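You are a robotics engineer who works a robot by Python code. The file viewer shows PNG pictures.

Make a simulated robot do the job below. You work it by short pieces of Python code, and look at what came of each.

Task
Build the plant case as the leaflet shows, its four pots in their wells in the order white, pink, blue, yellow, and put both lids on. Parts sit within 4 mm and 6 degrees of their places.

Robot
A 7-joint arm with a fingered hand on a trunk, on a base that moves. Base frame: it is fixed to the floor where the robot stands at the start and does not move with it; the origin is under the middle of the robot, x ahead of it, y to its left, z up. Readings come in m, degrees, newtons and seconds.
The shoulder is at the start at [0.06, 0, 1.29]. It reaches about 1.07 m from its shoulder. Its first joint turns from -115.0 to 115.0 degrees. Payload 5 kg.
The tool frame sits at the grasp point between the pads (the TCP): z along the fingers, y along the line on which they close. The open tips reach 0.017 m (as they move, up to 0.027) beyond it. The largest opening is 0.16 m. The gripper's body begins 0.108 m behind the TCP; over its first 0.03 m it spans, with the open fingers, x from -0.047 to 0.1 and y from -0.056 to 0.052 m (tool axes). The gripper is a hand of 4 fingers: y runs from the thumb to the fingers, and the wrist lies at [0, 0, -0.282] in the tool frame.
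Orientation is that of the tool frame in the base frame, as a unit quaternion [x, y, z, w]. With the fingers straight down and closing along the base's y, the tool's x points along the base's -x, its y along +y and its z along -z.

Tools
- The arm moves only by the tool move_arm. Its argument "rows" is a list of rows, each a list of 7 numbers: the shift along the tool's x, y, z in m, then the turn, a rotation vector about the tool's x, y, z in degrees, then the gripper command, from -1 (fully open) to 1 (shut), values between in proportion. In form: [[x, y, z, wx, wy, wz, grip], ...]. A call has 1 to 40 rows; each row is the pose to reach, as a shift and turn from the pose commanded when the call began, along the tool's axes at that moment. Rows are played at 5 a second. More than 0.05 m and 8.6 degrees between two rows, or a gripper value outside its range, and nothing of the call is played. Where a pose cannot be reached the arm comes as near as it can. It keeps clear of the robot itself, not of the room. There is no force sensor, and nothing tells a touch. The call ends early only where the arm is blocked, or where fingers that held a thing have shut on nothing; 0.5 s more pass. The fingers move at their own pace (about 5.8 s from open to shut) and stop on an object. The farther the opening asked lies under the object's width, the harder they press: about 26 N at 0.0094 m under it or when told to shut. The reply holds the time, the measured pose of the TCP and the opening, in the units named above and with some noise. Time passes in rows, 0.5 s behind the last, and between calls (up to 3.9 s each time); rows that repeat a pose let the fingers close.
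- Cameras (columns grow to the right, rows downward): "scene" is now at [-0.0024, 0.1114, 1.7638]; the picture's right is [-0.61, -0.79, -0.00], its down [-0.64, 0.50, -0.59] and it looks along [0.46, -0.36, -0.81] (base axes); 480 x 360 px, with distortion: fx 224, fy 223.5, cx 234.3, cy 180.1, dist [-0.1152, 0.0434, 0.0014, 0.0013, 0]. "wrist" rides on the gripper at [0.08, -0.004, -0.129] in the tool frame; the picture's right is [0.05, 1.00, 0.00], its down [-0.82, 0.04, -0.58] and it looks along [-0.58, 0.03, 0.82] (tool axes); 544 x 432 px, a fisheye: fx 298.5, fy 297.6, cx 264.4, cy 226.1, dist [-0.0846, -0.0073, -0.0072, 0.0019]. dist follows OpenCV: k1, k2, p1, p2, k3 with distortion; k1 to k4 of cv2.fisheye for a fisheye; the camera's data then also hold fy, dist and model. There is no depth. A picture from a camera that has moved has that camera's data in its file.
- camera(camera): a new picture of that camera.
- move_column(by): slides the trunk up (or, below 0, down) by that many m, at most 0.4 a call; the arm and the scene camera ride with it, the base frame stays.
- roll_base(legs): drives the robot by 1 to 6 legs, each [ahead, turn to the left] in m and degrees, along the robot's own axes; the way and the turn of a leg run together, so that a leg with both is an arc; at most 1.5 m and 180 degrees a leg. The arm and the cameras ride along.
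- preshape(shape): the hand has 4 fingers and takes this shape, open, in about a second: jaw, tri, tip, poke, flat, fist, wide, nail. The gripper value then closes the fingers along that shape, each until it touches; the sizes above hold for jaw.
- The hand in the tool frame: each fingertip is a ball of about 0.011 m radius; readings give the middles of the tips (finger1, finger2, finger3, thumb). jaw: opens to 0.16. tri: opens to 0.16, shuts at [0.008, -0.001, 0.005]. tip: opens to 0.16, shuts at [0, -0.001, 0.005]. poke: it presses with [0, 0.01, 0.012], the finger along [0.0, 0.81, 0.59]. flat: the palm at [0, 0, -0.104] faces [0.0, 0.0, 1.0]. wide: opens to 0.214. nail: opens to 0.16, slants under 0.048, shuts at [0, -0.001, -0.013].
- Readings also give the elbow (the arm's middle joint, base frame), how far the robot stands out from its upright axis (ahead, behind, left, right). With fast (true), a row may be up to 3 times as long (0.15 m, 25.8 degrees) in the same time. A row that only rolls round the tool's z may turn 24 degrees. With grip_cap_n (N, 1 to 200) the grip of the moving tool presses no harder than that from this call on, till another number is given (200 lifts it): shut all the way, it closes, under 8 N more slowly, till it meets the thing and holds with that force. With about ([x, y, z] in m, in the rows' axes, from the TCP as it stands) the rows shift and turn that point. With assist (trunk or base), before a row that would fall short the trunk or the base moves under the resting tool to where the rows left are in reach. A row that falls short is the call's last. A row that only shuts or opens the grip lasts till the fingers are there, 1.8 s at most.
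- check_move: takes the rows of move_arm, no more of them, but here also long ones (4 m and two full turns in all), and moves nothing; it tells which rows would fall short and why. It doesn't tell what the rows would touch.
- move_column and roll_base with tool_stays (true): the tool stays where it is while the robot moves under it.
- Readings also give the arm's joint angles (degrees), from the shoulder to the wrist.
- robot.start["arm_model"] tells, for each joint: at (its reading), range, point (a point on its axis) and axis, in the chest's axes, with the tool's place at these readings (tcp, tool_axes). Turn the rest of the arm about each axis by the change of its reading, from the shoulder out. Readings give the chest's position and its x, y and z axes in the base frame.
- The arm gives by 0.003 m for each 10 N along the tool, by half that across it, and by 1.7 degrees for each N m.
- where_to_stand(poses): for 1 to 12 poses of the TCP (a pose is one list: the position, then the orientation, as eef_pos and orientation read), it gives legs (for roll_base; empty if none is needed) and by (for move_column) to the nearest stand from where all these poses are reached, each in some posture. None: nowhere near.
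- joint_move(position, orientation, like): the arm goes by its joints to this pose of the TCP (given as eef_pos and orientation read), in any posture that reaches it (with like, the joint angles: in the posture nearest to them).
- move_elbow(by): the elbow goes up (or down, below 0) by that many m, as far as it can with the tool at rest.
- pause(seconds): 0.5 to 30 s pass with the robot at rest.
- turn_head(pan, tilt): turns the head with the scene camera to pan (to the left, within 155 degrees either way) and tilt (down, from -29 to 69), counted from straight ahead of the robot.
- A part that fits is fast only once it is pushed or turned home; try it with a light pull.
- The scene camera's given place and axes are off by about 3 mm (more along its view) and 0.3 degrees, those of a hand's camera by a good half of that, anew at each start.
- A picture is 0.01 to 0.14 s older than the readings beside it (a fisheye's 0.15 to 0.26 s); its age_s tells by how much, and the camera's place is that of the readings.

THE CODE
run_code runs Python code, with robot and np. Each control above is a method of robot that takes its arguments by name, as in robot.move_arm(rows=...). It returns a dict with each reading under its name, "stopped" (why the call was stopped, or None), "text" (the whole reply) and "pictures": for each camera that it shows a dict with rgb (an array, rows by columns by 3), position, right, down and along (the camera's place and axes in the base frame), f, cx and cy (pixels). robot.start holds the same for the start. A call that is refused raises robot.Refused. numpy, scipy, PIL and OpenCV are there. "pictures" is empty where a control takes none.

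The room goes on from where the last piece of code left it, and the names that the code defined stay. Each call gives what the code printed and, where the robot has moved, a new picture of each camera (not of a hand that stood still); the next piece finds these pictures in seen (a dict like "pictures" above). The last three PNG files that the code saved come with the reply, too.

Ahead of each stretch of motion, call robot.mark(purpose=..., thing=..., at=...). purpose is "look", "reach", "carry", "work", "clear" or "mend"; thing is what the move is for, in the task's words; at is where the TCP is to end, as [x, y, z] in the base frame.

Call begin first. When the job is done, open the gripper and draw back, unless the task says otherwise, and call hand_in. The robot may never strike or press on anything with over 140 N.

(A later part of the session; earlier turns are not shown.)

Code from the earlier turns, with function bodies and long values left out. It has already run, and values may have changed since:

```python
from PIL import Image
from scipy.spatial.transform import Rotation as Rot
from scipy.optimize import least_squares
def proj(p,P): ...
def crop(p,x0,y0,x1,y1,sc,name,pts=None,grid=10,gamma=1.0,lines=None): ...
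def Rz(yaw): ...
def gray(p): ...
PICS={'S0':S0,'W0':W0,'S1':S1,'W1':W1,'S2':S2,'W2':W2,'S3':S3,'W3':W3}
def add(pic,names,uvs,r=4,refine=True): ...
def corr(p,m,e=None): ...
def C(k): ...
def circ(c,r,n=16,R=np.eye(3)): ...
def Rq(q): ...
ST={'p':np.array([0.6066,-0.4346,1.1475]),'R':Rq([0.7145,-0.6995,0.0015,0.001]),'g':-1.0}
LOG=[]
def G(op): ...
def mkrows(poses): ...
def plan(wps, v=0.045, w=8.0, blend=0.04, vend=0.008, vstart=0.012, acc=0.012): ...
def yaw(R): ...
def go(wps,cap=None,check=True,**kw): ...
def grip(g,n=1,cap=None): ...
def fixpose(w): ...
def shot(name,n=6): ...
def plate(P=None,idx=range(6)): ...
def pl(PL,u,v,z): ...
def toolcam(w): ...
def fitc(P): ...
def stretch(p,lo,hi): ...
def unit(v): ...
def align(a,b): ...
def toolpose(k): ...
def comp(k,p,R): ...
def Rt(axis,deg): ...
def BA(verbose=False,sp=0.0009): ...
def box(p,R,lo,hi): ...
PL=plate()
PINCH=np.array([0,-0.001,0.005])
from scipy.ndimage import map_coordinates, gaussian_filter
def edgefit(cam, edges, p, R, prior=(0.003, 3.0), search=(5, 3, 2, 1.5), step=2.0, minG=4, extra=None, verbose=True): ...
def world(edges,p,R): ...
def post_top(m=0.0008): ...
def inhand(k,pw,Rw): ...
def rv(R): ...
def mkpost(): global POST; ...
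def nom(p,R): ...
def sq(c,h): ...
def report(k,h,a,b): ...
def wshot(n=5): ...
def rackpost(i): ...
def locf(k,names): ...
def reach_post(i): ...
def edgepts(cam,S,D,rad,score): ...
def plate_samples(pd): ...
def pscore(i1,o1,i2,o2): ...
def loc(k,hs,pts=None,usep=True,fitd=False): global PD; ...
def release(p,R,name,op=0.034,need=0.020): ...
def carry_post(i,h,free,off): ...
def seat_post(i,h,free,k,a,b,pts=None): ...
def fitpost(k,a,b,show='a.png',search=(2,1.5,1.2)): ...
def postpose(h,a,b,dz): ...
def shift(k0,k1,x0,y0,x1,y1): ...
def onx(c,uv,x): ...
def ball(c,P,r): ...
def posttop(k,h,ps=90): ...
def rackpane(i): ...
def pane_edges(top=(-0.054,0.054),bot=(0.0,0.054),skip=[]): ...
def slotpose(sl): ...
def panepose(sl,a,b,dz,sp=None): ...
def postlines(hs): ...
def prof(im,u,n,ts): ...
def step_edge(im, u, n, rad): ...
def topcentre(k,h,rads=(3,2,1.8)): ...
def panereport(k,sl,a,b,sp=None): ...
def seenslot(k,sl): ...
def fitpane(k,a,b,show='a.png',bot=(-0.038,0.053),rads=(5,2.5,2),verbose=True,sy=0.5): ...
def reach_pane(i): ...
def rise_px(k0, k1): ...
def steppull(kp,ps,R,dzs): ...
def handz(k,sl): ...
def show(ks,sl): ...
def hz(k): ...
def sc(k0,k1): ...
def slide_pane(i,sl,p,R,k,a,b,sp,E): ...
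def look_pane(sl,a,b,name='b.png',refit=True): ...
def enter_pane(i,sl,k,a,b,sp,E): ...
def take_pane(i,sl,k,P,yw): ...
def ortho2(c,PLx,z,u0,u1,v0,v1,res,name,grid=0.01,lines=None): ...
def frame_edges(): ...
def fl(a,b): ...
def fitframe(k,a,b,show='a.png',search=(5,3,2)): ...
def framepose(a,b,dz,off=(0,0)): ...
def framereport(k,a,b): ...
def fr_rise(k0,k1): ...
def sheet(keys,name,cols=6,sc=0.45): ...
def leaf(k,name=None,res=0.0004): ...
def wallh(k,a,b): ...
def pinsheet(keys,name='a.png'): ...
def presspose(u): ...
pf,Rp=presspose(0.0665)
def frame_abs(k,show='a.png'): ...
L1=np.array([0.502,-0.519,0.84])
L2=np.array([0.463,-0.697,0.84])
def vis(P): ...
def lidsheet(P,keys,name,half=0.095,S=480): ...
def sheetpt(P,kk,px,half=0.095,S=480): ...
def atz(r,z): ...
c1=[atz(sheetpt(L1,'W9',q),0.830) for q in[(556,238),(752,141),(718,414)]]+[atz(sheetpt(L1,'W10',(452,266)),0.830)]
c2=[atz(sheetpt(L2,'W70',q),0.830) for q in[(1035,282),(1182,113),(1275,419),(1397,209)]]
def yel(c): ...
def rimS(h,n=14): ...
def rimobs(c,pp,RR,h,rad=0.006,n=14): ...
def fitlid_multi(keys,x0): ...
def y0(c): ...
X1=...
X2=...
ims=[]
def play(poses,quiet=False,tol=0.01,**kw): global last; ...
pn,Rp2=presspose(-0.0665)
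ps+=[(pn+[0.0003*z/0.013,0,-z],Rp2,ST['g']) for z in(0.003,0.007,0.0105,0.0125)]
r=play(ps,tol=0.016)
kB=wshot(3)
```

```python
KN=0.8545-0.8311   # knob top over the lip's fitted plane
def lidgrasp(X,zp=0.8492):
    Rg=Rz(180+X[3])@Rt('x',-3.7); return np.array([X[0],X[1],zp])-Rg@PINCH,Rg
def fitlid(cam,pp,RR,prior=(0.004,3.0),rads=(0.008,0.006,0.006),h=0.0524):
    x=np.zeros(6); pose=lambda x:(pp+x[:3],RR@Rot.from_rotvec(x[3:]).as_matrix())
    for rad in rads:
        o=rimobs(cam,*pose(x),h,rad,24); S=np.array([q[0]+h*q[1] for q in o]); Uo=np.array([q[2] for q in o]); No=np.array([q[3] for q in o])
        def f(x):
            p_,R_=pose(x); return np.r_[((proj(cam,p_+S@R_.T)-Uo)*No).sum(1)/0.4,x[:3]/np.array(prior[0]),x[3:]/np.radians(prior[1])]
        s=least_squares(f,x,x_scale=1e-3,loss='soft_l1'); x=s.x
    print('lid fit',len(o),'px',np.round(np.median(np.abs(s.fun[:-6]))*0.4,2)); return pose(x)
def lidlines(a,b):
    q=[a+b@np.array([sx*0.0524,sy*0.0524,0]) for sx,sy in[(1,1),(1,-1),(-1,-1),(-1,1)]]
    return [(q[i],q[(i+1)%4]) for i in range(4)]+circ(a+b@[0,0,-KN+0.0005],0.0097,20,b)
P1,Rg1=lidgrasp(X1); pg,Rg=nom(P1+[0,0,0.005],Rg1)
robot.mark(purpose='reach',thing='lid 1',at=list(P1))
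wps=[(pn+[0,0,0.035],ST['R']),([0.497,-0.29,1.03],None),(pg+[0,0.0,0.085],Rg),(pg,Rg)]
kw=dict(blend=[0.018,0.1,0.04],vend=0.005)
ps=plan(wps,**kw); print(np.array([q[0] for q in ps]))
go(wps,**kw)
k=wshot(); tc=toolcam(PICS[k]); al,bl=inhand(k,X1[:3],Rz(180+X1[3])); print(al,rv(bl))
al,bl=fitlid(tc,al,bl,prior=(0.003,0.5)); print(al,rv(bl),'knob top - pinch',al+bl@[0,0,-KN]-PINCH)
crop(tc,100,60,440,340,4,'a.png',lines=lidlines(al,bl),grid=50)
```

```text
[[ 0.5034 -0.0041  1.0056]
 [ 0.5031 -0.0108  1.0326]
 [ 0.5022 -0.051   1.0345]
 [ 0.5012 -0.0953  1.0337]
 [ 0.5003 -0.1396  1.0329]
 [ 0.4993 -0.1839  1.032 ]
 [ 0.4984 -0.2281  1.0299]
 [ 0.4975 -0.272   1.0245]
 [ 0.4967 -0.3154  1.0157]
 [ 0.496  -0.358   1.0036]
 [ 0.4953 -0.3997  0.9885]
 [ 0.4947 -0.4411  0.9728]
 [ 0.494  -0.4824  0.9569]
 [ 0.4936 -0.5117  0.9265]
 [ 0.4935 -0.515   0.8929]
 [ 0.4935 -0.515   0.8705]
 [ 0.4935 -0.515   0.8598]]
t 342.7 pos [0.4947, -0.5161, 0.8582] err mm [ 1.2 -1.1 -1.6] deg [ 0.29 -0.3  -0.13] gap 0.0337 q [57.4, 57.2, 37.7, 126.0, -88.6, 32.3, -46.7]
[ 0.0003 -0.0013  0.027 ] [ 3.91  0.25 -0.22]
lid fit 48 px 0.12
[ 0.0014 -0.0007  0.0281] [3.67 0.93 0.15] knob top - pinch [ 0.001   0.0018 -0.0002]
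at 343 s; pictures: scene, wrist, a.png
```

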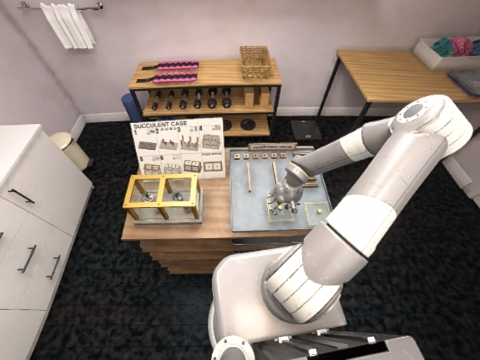

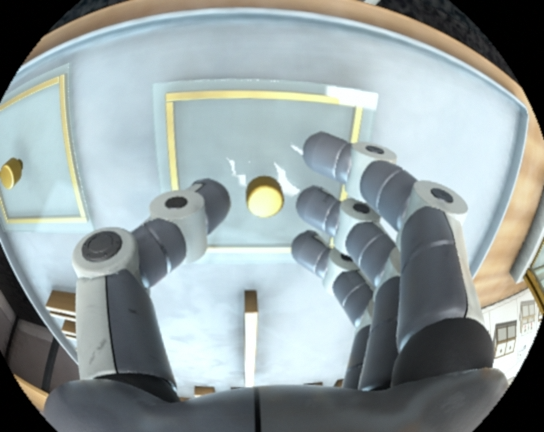

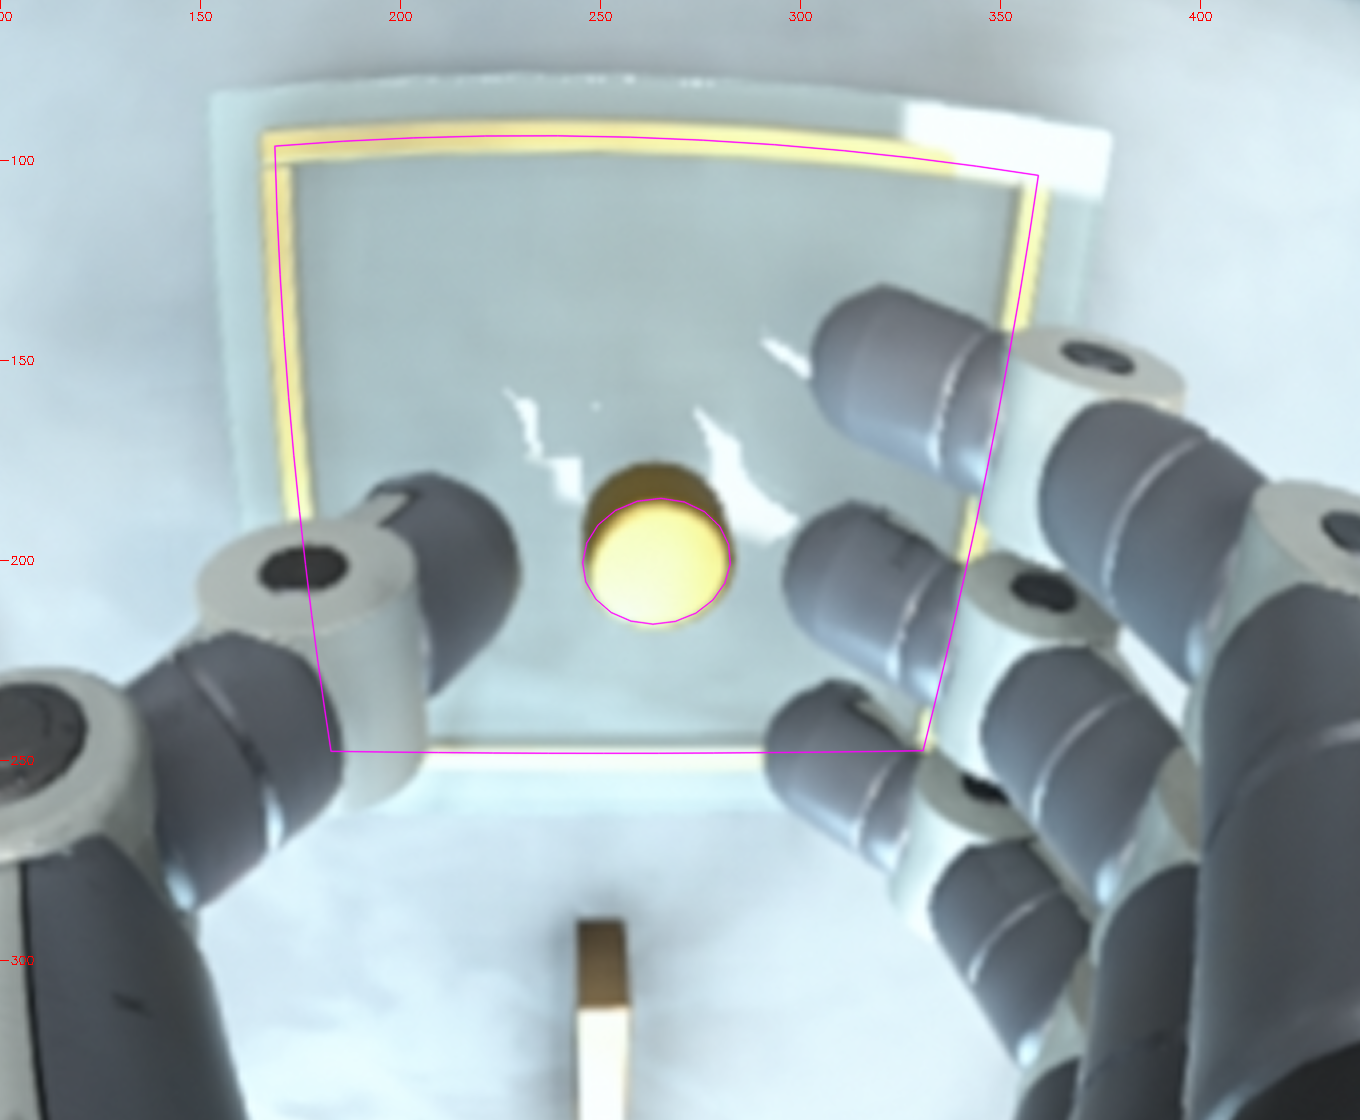

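```python
a0_,b0_=inhand(k,X1[:3],Rz(180+X1[3]))
def sqE(h,z=0,l=None,sides=range(4)):
    l=l or h-0.004; return [(Rt('z',90*q)@[h,-l,z],Rt('z',90*q)@[h,l,z]) for q in sides]
def profs(tc,a_,b_):
    ts=np.arange(0.044,0.068,0.0001); I=tc['rgb'].astype(np.float32)
    for q,rg in[(0,(-0.04,0.025)),(1,(-0.048,-0.03)),(2,(-0.02,0.025)),(3,(0.005,0.045))]:
        pr=0
        for t in np.linspace(*rg,20):
            uv=proj(tc,a_+(np.c_[ts,np.full(len(ts),t),0*ts]@Rt('z',90*q).T)@b_.T); pr=pr+np.stack([map_coordinates(I[...,c],[uv[:,1],uv[:,0]],order=1) for c in range(3)],-1)/20
        g=np.linalg.norm(pr[6:]-pr[:-6],axis=1); pk=[i for i in range(4,len(g)-4) if g[i]==g[max(0,i-6):i+7].max() and g[i]>3]
        print(q,[(round(ts[i+3]*1e3,1),int(g[i])) for i in pk])
bb=b0_@Rt('z',0.35); aa=al.copy(); profs(tc,aa,bb)
```

```text
0 [(np.float64(50.2), 36), (np.float64(54.3), 43), (np.float64(59.6), 6), (np.float64(61.2), 25), (np.float64(62.8), 6)]
1 [(np.float64(48.8), 18), (np.float64(50.8), 53), (np.float64(54.7), 32), (np.float64(60.4), 4), (np.float64(62.2), 6), (np.float64(65.0), 4)]
2 [(np.float64(47.6), 13), (np.float64(50.4), 35), (np.float64(55.9), 7), (np.float64(62.5), 3), (np.float64(66.0), 4)]
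3 [(np.float64(49.0), 16), (np.float64(50.5), 48), (np.float64(54.2), 28), (np.float64(58.6), 3), (np.float64(59.8), 3), (np.float64(61.7), 14)]
at 343 s; pictures: none, as the robot has not moved
```

```python
LE=[]
for h in(0.0505,0.0545):
    LE+=[([h,-0.046,0],[h,0.046,0]),([0.012,-h,0],[0.046,-h,0]),([0.028,h,0],[0.046,h,0])]
LE+=[([-0.0505,-0.022,0],[-0.0505,0.004,0])]
def take_lid(al,bl,name,depth=0.0053):
    off=al+bl@[0,0,-KN+depth]-PINCH-[0.0004,0,0]; R_=ST['R'].copy(); q=ST['p']+R_@off; print('shift',off)
    robot.mark(purpose='reach',thing=name,at=list(q))
    r=play([(q,R_,ST['g']),(q,R_,1),(q,R_,1)],grip_cap_n=20); print(r['fingertips']); return q,R_
q,R_=take_lid(al,bl,'lid 1')
k=wshot(3); tc=toolcam(PICS[k]); al2,bl2=edgefit(tc,LE,PINCH+bl@[0,0,KN-0.0053],bl,prior=(0.003,2),search=(3,2,1.5)); print(al2,rv(bl2),al2+bl2@[0,0,-KN]-PINCH)
crop(tc,100,60,440,340,4,'a.png',lines=world(LE,al2,bl2)+lidlines(al2,bl2)[4:],grid=50)
```

```text
shift [0.0007 0.0015 0.0051]
t 345.2 pos [0.4945, -0.5137, 0.8546] err mm [ 1.5 -0.5 -0.2] deg [ 0.29 -0.19 -0.12] gap 0.0076 q [56.9, 57.6, 37.3, 125.8, -89.3, 32.0, -45.8]
[[0.03, -0.0004, 0.0033], [-0.0004, 0.0199, 0.0064], [-0.03, -0.0002, 0.0016], [0.0, -0.0176, 0.0037]]
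fit: used 225 of 276 median px 0.12
[ 0.0017 -0.0015  0.0215] [9.9  1.66 0.59] [ 0.001   0.0036 -0.0065]
at 345 s; pictures: scene, wrist, a.png
```

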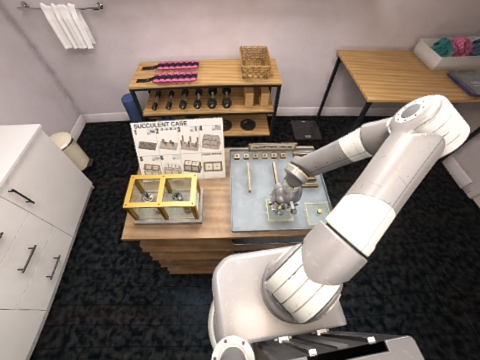

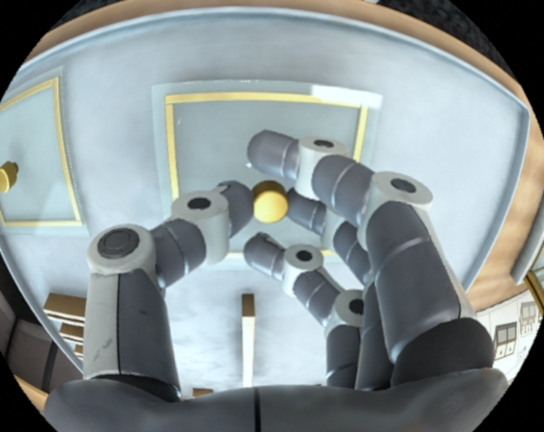

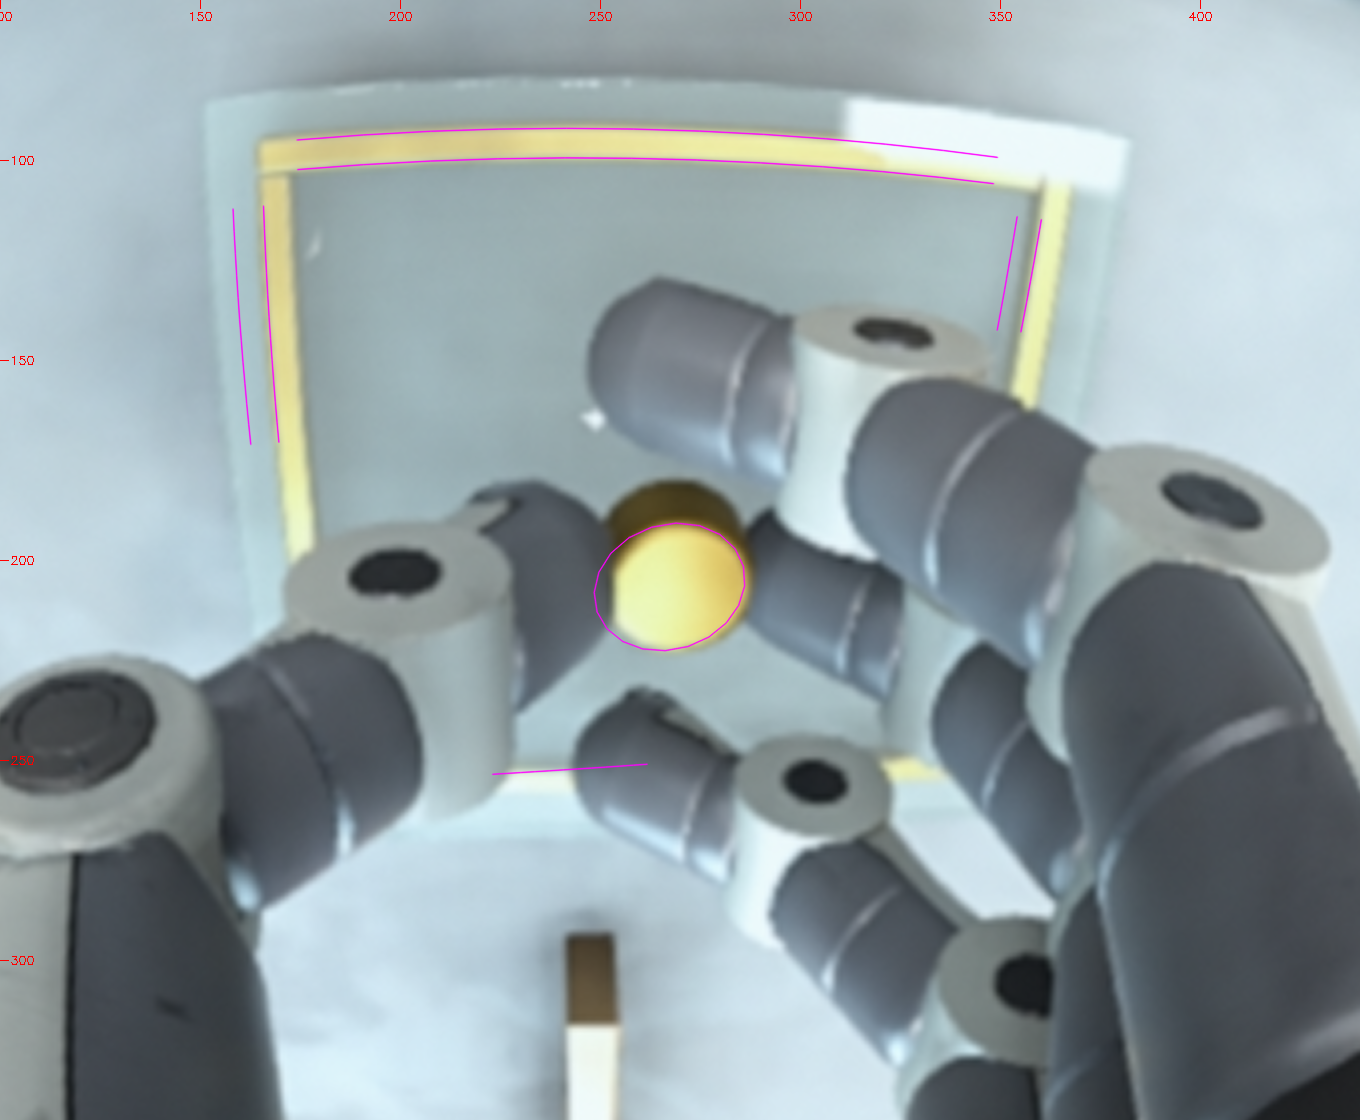

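```python
def rimS(h,n=14):
    S=[];N=[]
    for q_ in (0,1,3):
        Rq_=Rt('z',90*q_)
        for t in np.linspace(-0.046,0.046,n): S.append(Rq_@[h,t,0]); N.append(Rq_@[1,0,0])
    return np.array(S),np.array(N)
LE=LE[:6]+[([-0.0505,-0.022,0],[-0.0505,-0.013,0]),([-0.0505,0.044,0],[-0.0505,0.049,0])]
def lidinhand(k,a_,b_,show='a.png'):
    tc=toolcam(PICS[k]); a_,b_=fitlid(tc,a_,b_,prior=(0.003,1.5),h=0.0525); print(' band',a_,rv(b_))
    a_,b_=edgefit(tc,LE,a_,b_,prior=(0.002,1),search=(2,1.5)); print(' lid in hand',a_,rv(b_),'knob top - pinch',a_+b_@[0,0,-KN]-PINCH)
    if show: crop(tc,100,60,440,340,4,show,lines=world(LE,a_,b_)+lidlines(a_,b_)[4:],grid=50)
    return a_,b_
al2,bl2=lidinhand(k,PINCH+[0,0.002,0]+bl@[0,0,KN-0.0053],bl)
```

```text
lid fit 41 px 0.08
 band [0.0012 0.001  0.0227] [ 3.63  0.21 -0.11]
fit: used 246 of 266 median px 0.12
 lid in hand [0.0013 0.0016 0.0227] [ 5.15  0.33 -0.34] knob top - pinch [ 0.0012  0.0047 -0.0056]
at 345 s; pictures: a.png
```

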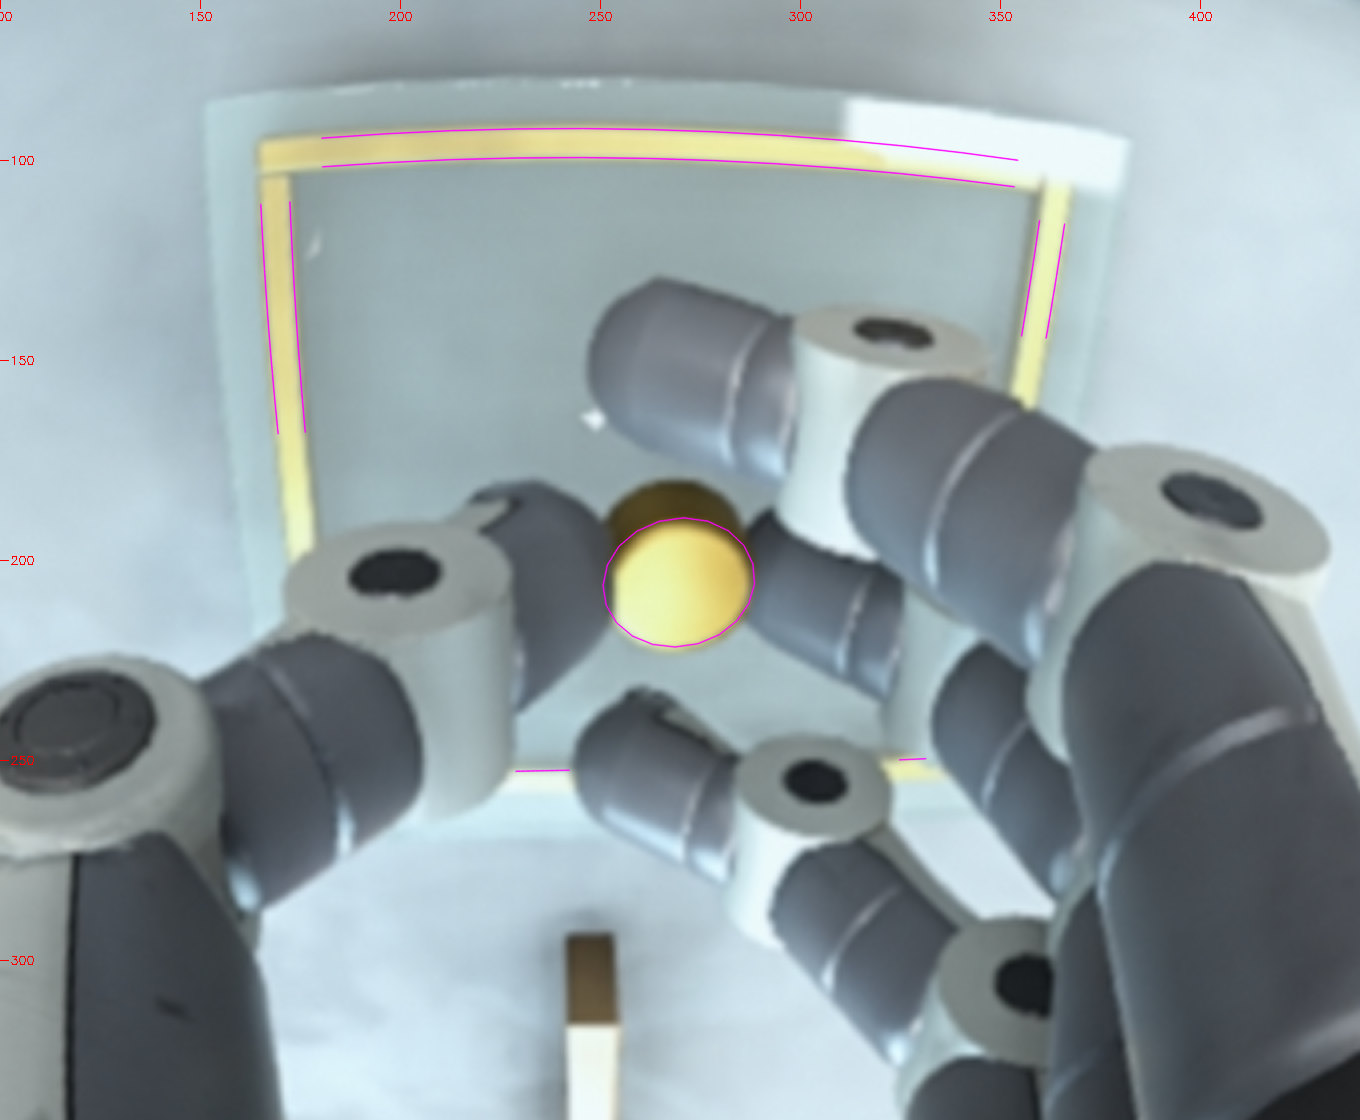

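```python
ZF=0.9843
def lidpose(a_,b_,v_,dz,F=None):
    Fp,FR=F if F is not None else (pl(PL,0,0,ZF),Rz(180+PL['th']))
    R_=FR@b_.T; return Fp+FR@[0,v_,0]+[0,0,dz]-R_@a_,R_
ph,Rh=nom(*lidpose(al2,bl2,0.0675,0.017))
robot.mark(purpose='carry',thing='lid 1',at=list(lidpose(al2,bl2,0.0675,0)[0]))
wps=[(q+[0,0,0.075],ST['R']),([0.52,-0.30,1.055],None),(ph*[1,1,0]+[0,0,1.055],Rh),(ph,Rh)]
kw=dict(blend=[0.05,0.08,0.03],vend=0.005,vstart=0.005,acc=0.008,v=0.04)
print(np.array([x[0] for x in plan(wps,**kw)]))
r=go(wps,**kw); print(r['fingertips'])
k=wshot(); crop(C(k),0,0,544,380,2.6,'a.png',grid=50,lines=world(LE,toolpose(k)[0]+toolpose(k)[1]@al2,toolpose(k)[1]@bl2))
```

```text
[[ 0.493  -0.5132  0.8633]
 [ 0.493  -0.5132  0.8792]
 [ 0.4931 -0.5124  0.9024]
 [ 0.4947 -0.5     0.9301]
 [ 0.4983 -0.4719  0.954 ]
 [ 0.5024 -0.4389  0.9734]
 [ 0.5066 -0.406   0.9928]
 [ 0.5108 -0.373   1.0121]
 [ 0.5151 -0.3392  1.0299]
 [ 0.5201 -0.3035  1.0432]
 [ 0.5255 -0.2664  1.0515]
 [ 0.5313 -0.2286  1.0549]
 [ 0.5373 -0.1906  1.055 ]
 [ 0.5433 -0.1526  1.055 ]
 [ 0.5493 -0.1146  1.055 ]
 [ 0.5552 -0.0766  1.055 ]
 [ 0.5612 -0.0387  1.055 ]
 [ 0.5671 -0.0018  1.055 ]
 [ 0.5718  0.0285  1.0549]
 [ 0.5752  0.0499  1.0479]
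 [ 0.5757  0.0529  1.0327]
 [ 0.5757  0.0529  1.0242]]
t 350.0 pos [0.5751, 0.0545, 1.0258] err mm [-0.6  1.6  1.6] deg [ 0.01 -0.01  0.15] gap 0.0044 q [-8.1, 59.1, 54.2, 86.7, -69.6, 66.7, -27.4]
[[0.0298, -0.0028, 0.0031], [-0.0004, 0.0199, 0.0064], [-0.0298, -0.0024, 0.0019], [0.0, -0.0163, 0.0031]]
at 350 s; pictures: scene, wrist, a.png
```

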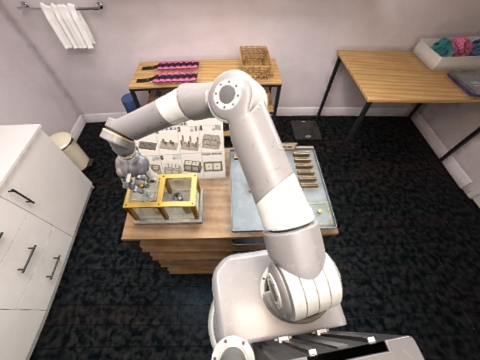

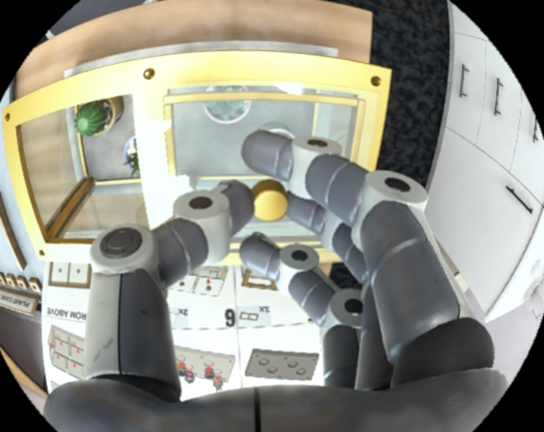

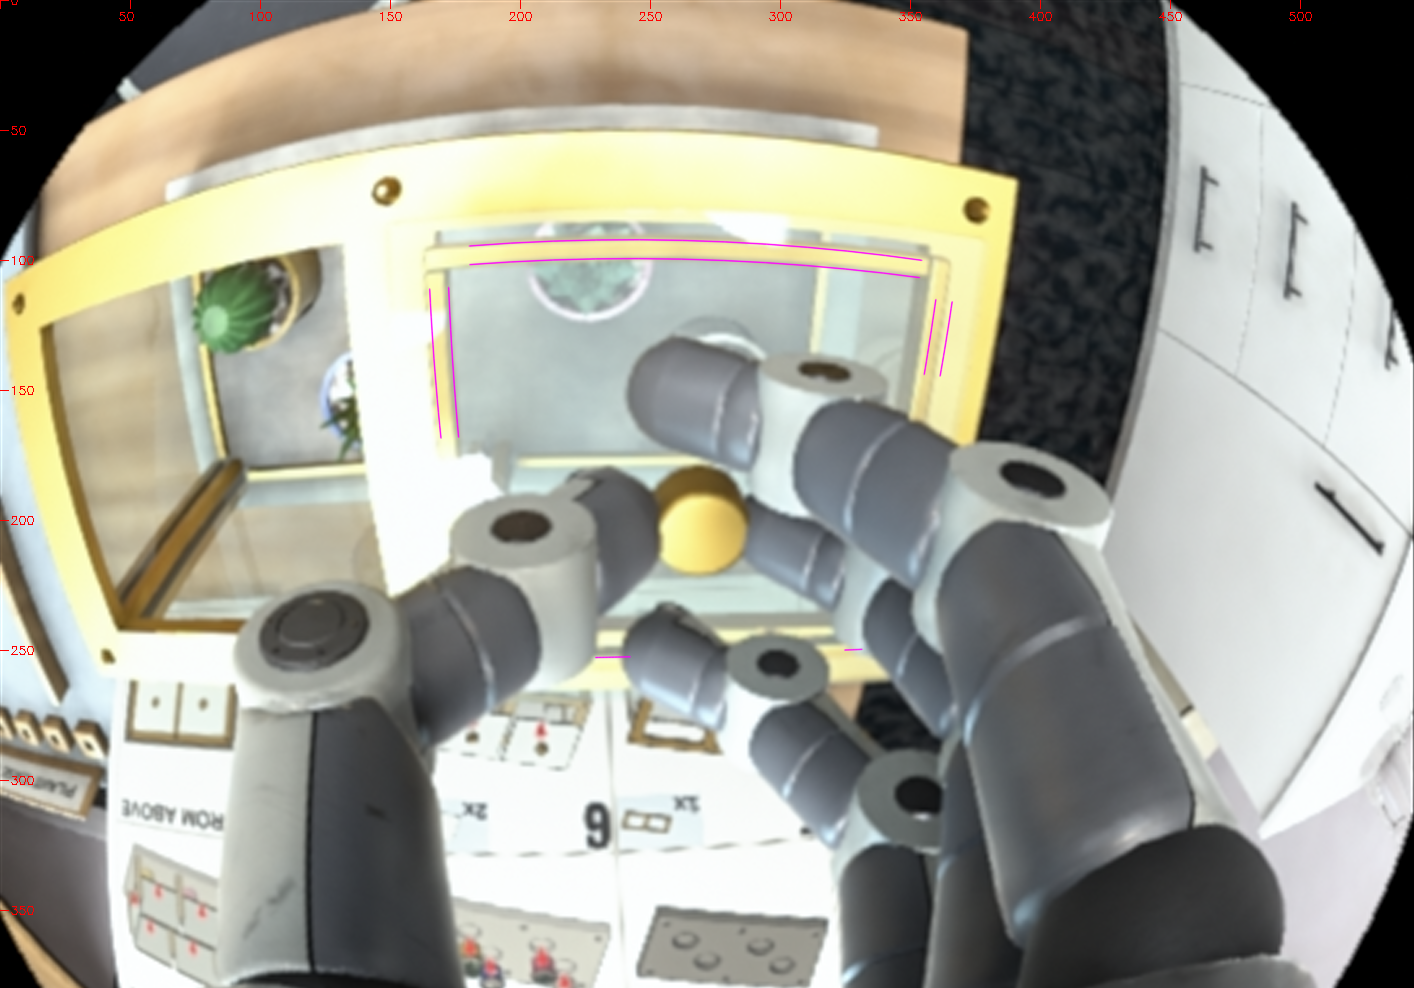

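```python
tc=toolcam(PICS[k]); F1=frame_abs(k,show=None)
al3,bl3=edgefit(tc,LE,al2+[0,0,0.0008],bl2,prior=(0.0015,1),search=(2.5,2,1.5)); print(al3,rv(bl3))
def lidreport(k,a_,b_,F,v_):
    pt,Rt_=toolpose(k); d=F[1].T@(pt+Rt_@a_-F[0])-[0,v_,0]; print('lid - opening mm',np.round(d*1000,1),'deg',rv(F[1].T@Rt_@b_)); return d
lidreport(k,al3,bl3,F1,0.0675)
crop(tc,140,60,400,280,5,'a.png',lines=world(LE,al3,bl3)+lidlines(al3,bl3)[4:],grid=50)
crop(tc,140,60,400,280,5,'b.png',grid=50,gamma=2)
```

```text
fit: used 426 of 541 median px 0.3
frame [ 0.5691 -0.0104  0.9848] d mm [-0.8  0.   0.5] [-0.15 -0.23  0.01]
fit: used 256 of 265 median px 0.28
[0.0012 0.0002 0.0233] [ 4.36 -0.25 -0.86]
lid - opening mm [  0.9   0.1 -17.7] deg [-0.57 -0.34 -0.62]
at 350 s; pictures: a.png, b.png
```

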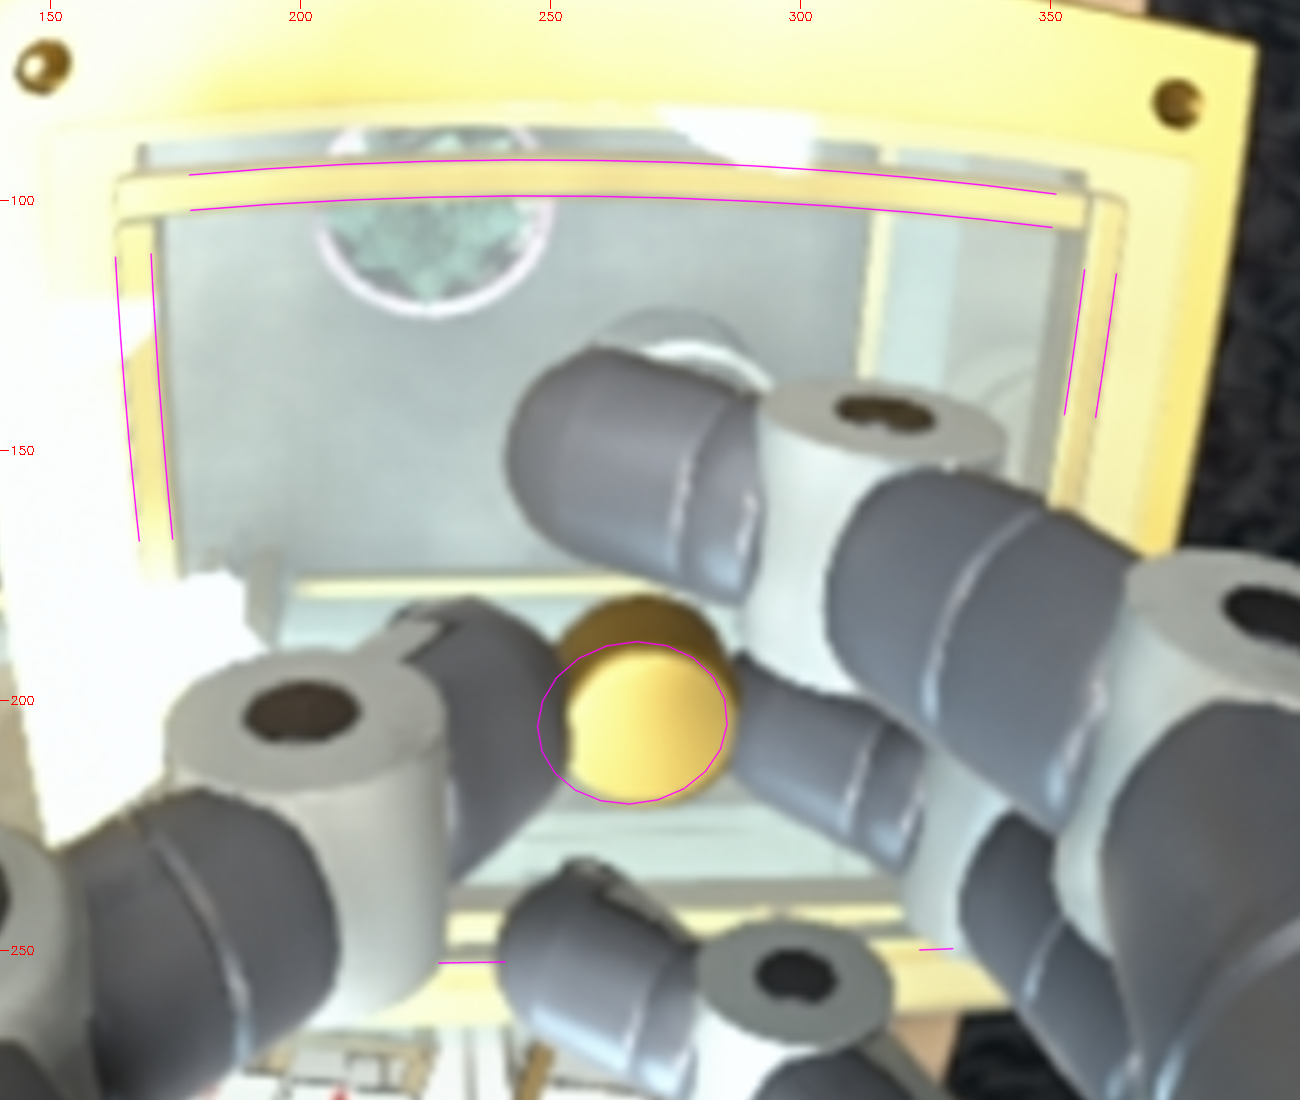

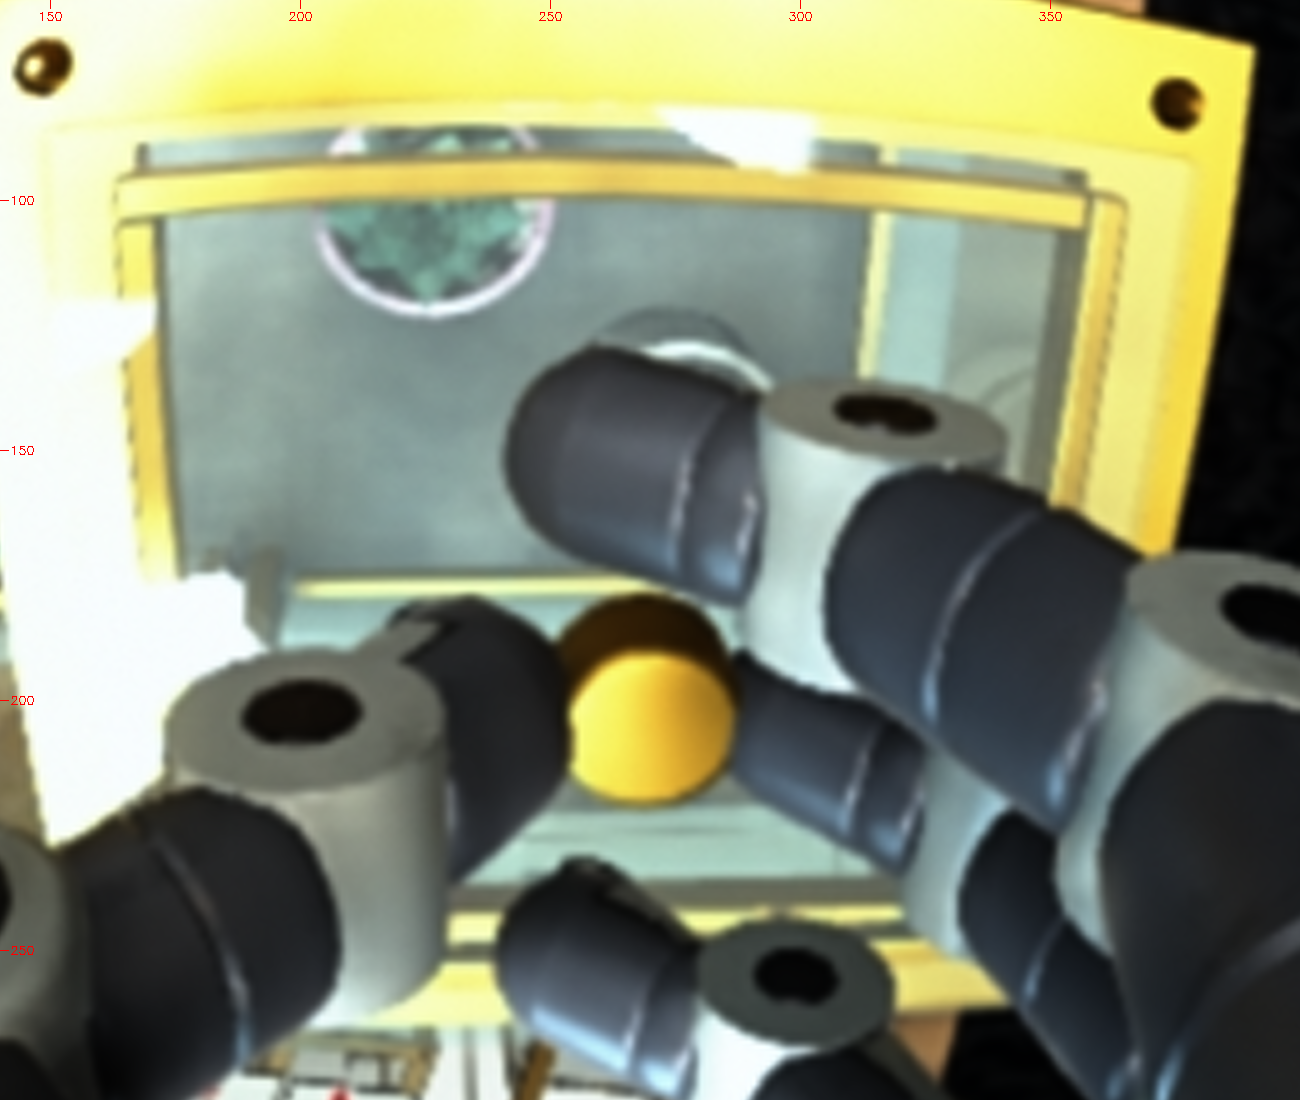

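```python
def knobcentre(tc,a_,b_,angs=np.r_[-150:-30:6,30:150:6]):
    # outline of the bright top, on the sides that the fingers leave free
    I=tc['rgb'].astype(np.float32); Y=I[...,0]; c0=a_+b_@[0,0,-KN+0.0005]; P=[]
    for t in np.radians(np.r_[-50:51:5,60:230:5]):
        rs=np.arange(0.0065,0.0125,0.0001); X=c0+np.outer(rs,b_@[np.cos(t),np.sin(t),0]); uv=proj(tc,X); pr=map_coordinates(Y,[uv[:,1],uv[:,0]],order=1); g=pr[:-6]-pr[6:]; i=g.argmax()
        if g[i]>8: P.append(rs[i+3]*np.array([np.cos(t),np.sin(t)]))
    P=np.array(P); s=least_squares(lambda x:(np.linalg.norm(P-x[:2],axis=1)-x[2])/0.0002,[0,0,0.009],x_scale=1e-3,loss='soft_l1').x
    print(' knob off mm',np.round(s*1000,2),len(P)); return proj(tc,[c0+b_@[s[0],s[1],0]])[0]
def lidfit2(k,a_,b_,show='a.png',search=(2.5,2,1.5)):
    tc=toolcam(PICS[k]); u=knobcentre(tc,a_,b_)
    a_,b_=edgefit(tc,LE,a_,b_,prior=(0.002,3),search=search,extra=lambda p_,R_:np.tile((proj(tc,[p_+R_@[0,0,-KN]])[0]-u)/0.5,12))
    print(' lid in hand',a_,rv(b_))
    if show: crop(tc,140,60,400,280,5,show,lines=world(LE,a_,b_)+lidlines(a_,b_)[4:],grid=50,gamma=1.5)
    return a_,b_
al3,bl3=lidfit2(k,al3,bl3); al3,bl3=lidfit2(k,al3,bl3); lidreport(k,al3,bl3,F1,0.0675)
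```

```text
knob off mm [-0.41  1.47  8.98] 55
fit: used 255 of 265 median px 0.29
 lid in hand [0.0014 0.0007 0.0232] [ 6.72  0.3  -0.5 ]
 knob off mm [-0.27  0.17  9.  ] 55
fit: used 256 of 266 median px 0.29
 lid in hand [0.0014 0.0007 0.0232] [ 6.79  0.3  -0.5 ]
lid - opening mm [  1.1   0.5 -17.8] deg [ 1.86  0.23 -0.29]
at 350 s; pictures: a.png
```

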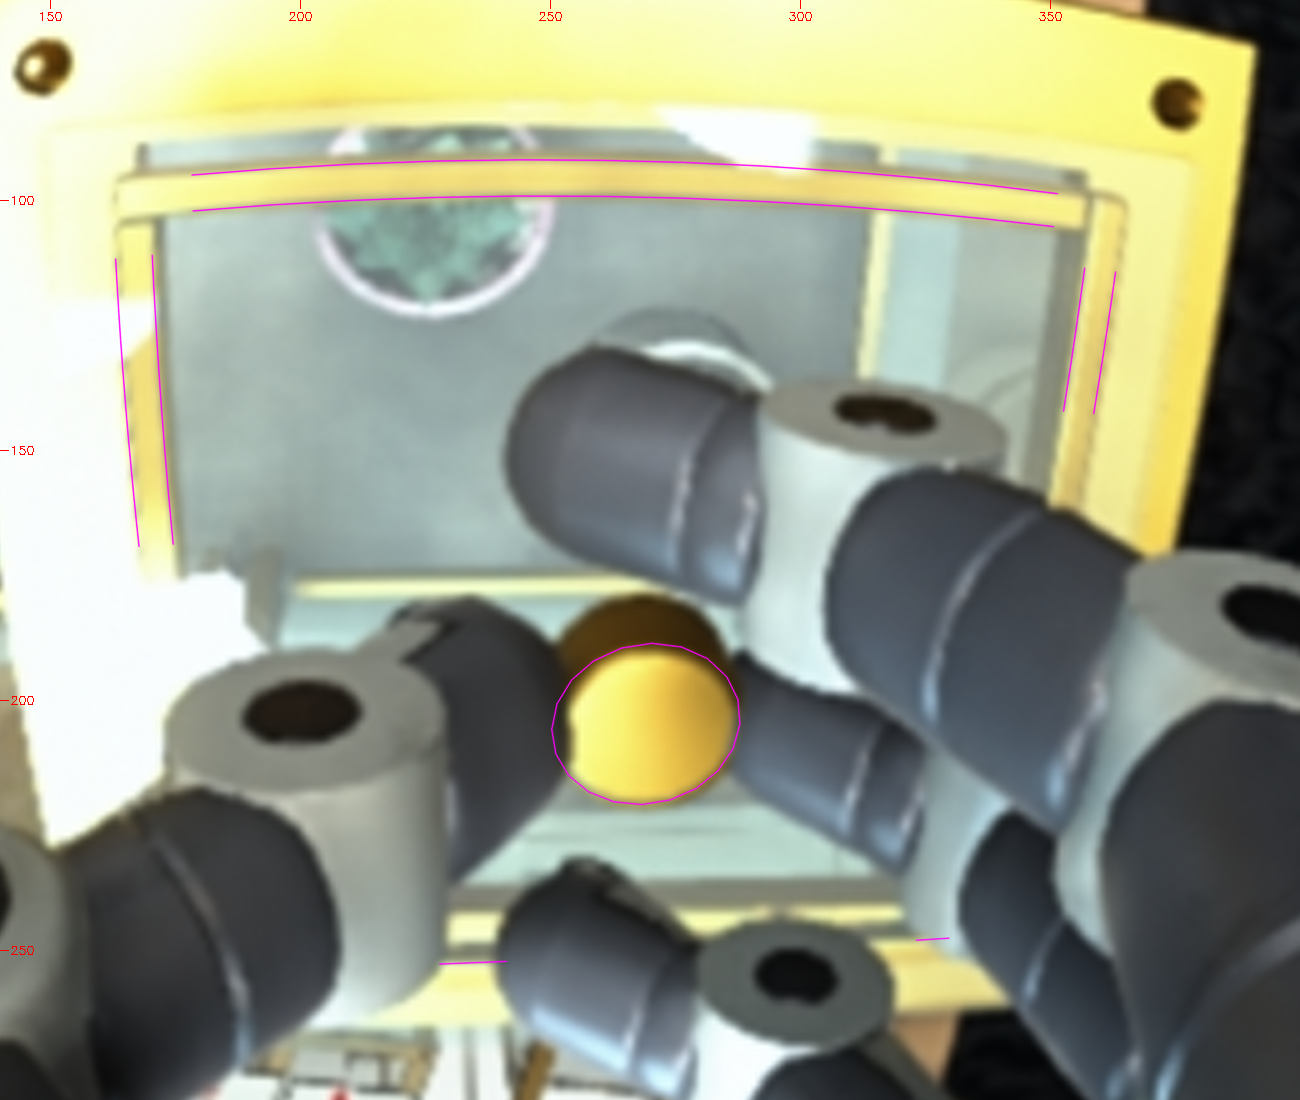

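```python
al3=np.array([0.0013,0.0005,0.0232]); bl3=Rot.from_rotvec(np.radians([5.6,0.1,-0.65])).as_matrix()
ps_,Rs_=comp(k,*lidpose(al3,bl3,0.0675,0,F1)); print(ps_,ST['p'])
robot.mark(purpose='carry',thing='lid 1',at=list(ps_))
r=play([(ps_+[0,0,z],Rs_,1) for z in(0.012,0.007,0.0035,0.0,-0.002)])
k=wshot(3); F1b=frame_abs(k,show=None); al4,bl4=lidfit2(k,al3,bl3); lidreport(k,al4,bl4,F1b,0.0675); print(r['fingertips'])
```

```text
[0.5767 0.0523 1.0064] [0.5757 0.0529 1.0242]
t 351.4 pos [0.5776, 0.0532, 1.0086] err mm [0.9 0.9 4.2] deg [ 0.14 -0.18  0.11] gap 0.004 q [-7.8, 60.1, 53.4, 87.6, -70.1, 63.7, -25.3]
fit: used 446 of 576 median px 0.29
frame [ 0.57   -0.0104  0.9833] d mm [ 0.1  0.1 -1. ] [ 0.09  0.16 -0.  ]
 knob off mm [-0.28  0.56  9.13] 55
fit: used 246 of 265 median px 0.19
 lid in hand [0.0006 0.0011 0.0231] [ 5.47 -2.11 -0.28]
lid - opening mm [-1.5 -0.1 -2.5] deg [-0.54 -2.8   0.57]
[[0.0298, -0.0028, 0.0031], [-0.0004, 0.0199, 0.0064], [-0.0295, -0.0033, 0.0026], [0.0, -0.0163, 0.0031]]
at 351 s; pictures: scene, wrist, a.png
```

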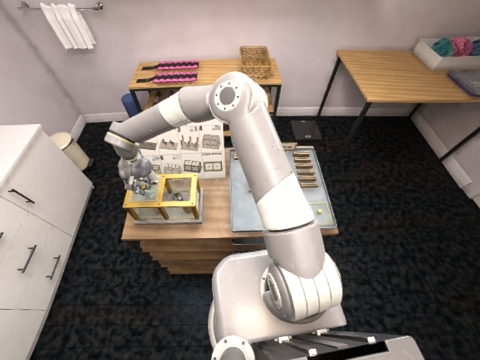

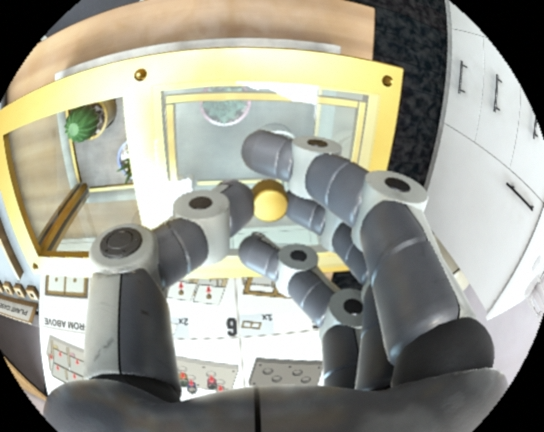

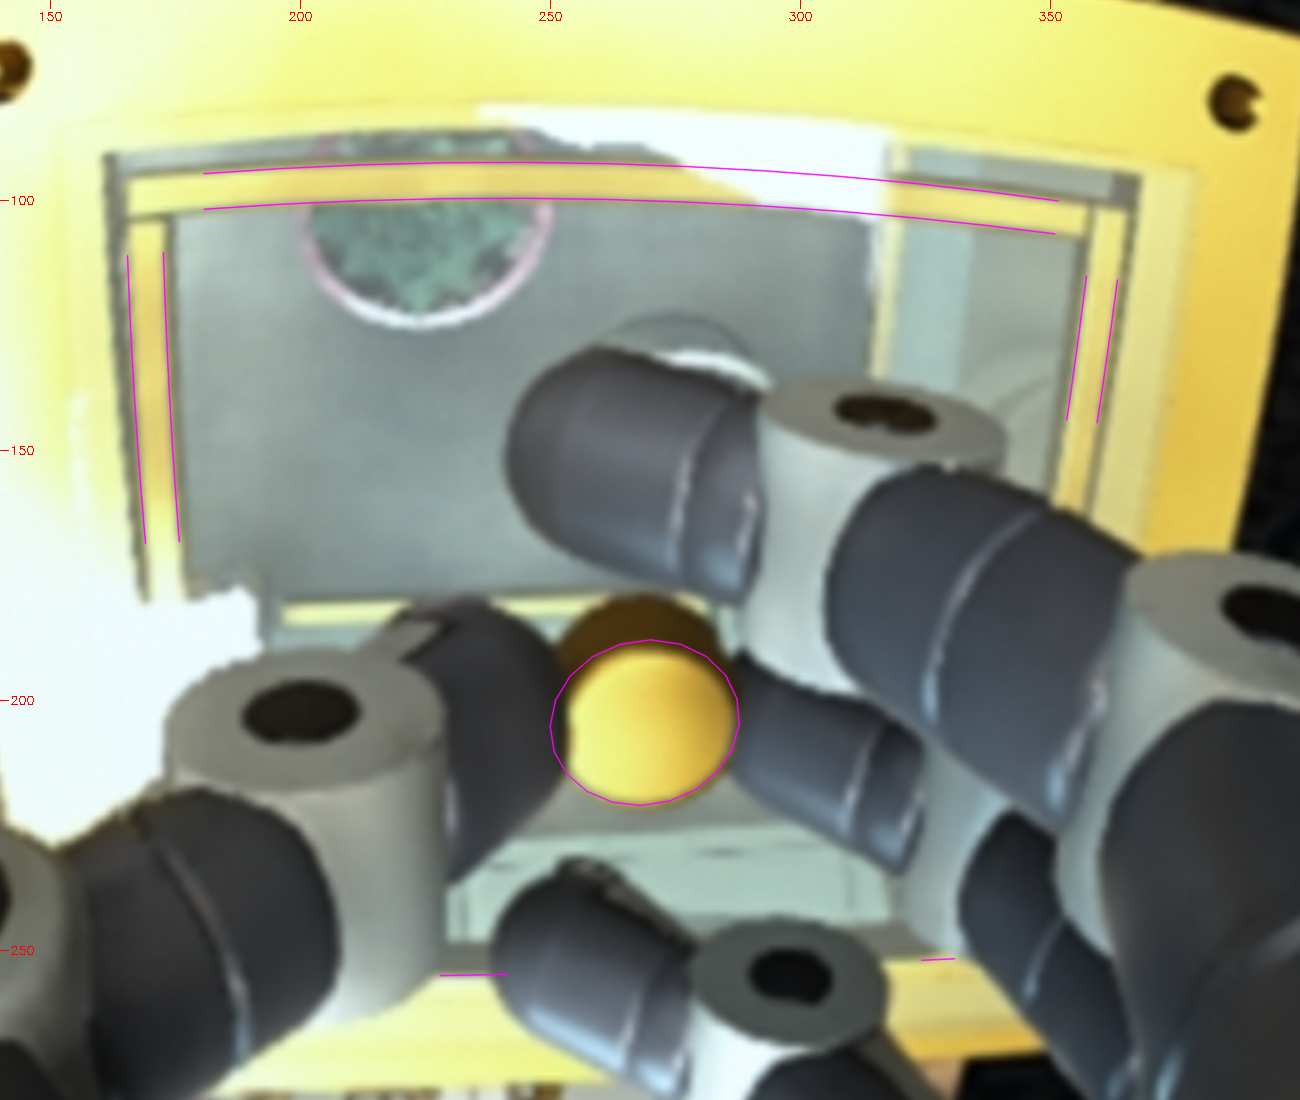

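```python
ux=Rz(180+PL['th'])[:,0]; ps1=ps_+0.0019*ux; Rs1=Rs_@Rt('z',-0.4)
robot.mark(purpose='mend',thing='lid 1',at=list(ps1))
r=play([(ps_+0.0012*ux+[0,0,0.002],Rs1,1),(ps1+[0,0,0.001],Rs1,1),(ps1+[0,0,-0.0025],Rs1,1)])
k=wshot(3); F1b=frame_abs(k,show=None); al4,bl4=lidfit2(k,al3,bl3); lidreport(k,al4,bl4,F1b,0.0675); print(r['fingertips'])
```

```text
t 352.1 pos [0.5758, 0.0532, 1.0065] err mm [1.  0.8 2.6] deg [ 0.14 -0.16  0.18] gap 0.0039 q [-7.8, 60.2, 53.3, 87.8, -70.1, 63.3, -25.5]
fit: used 452 of 578 median px 0.31
frame [ 0.5696 -0.0098  0.982 ] d mm [-0.3  0.6 -2.3] [0.07 0.22 0.03]
 knob off mm [-0.26  0.61  8.97] 55
fit: used 254 of 265 median px 0.25
 lid in hand [0.0016 0.0008 0.0229] [ 6.12  0.46 -0.99]
lid - opening mm [ 0.9 -1.  -1.8] deg [ 0.18 -0.31 -0.74]
[[0.0298, -0.0028, 0.0031], [-0.0004, 0.0199, 0.0064], [-0.0295, -0.0033, 0.0026], [0.0, -0.016, 0.0041]]
at 352 s; pictures: scene, wrist, a.png
```

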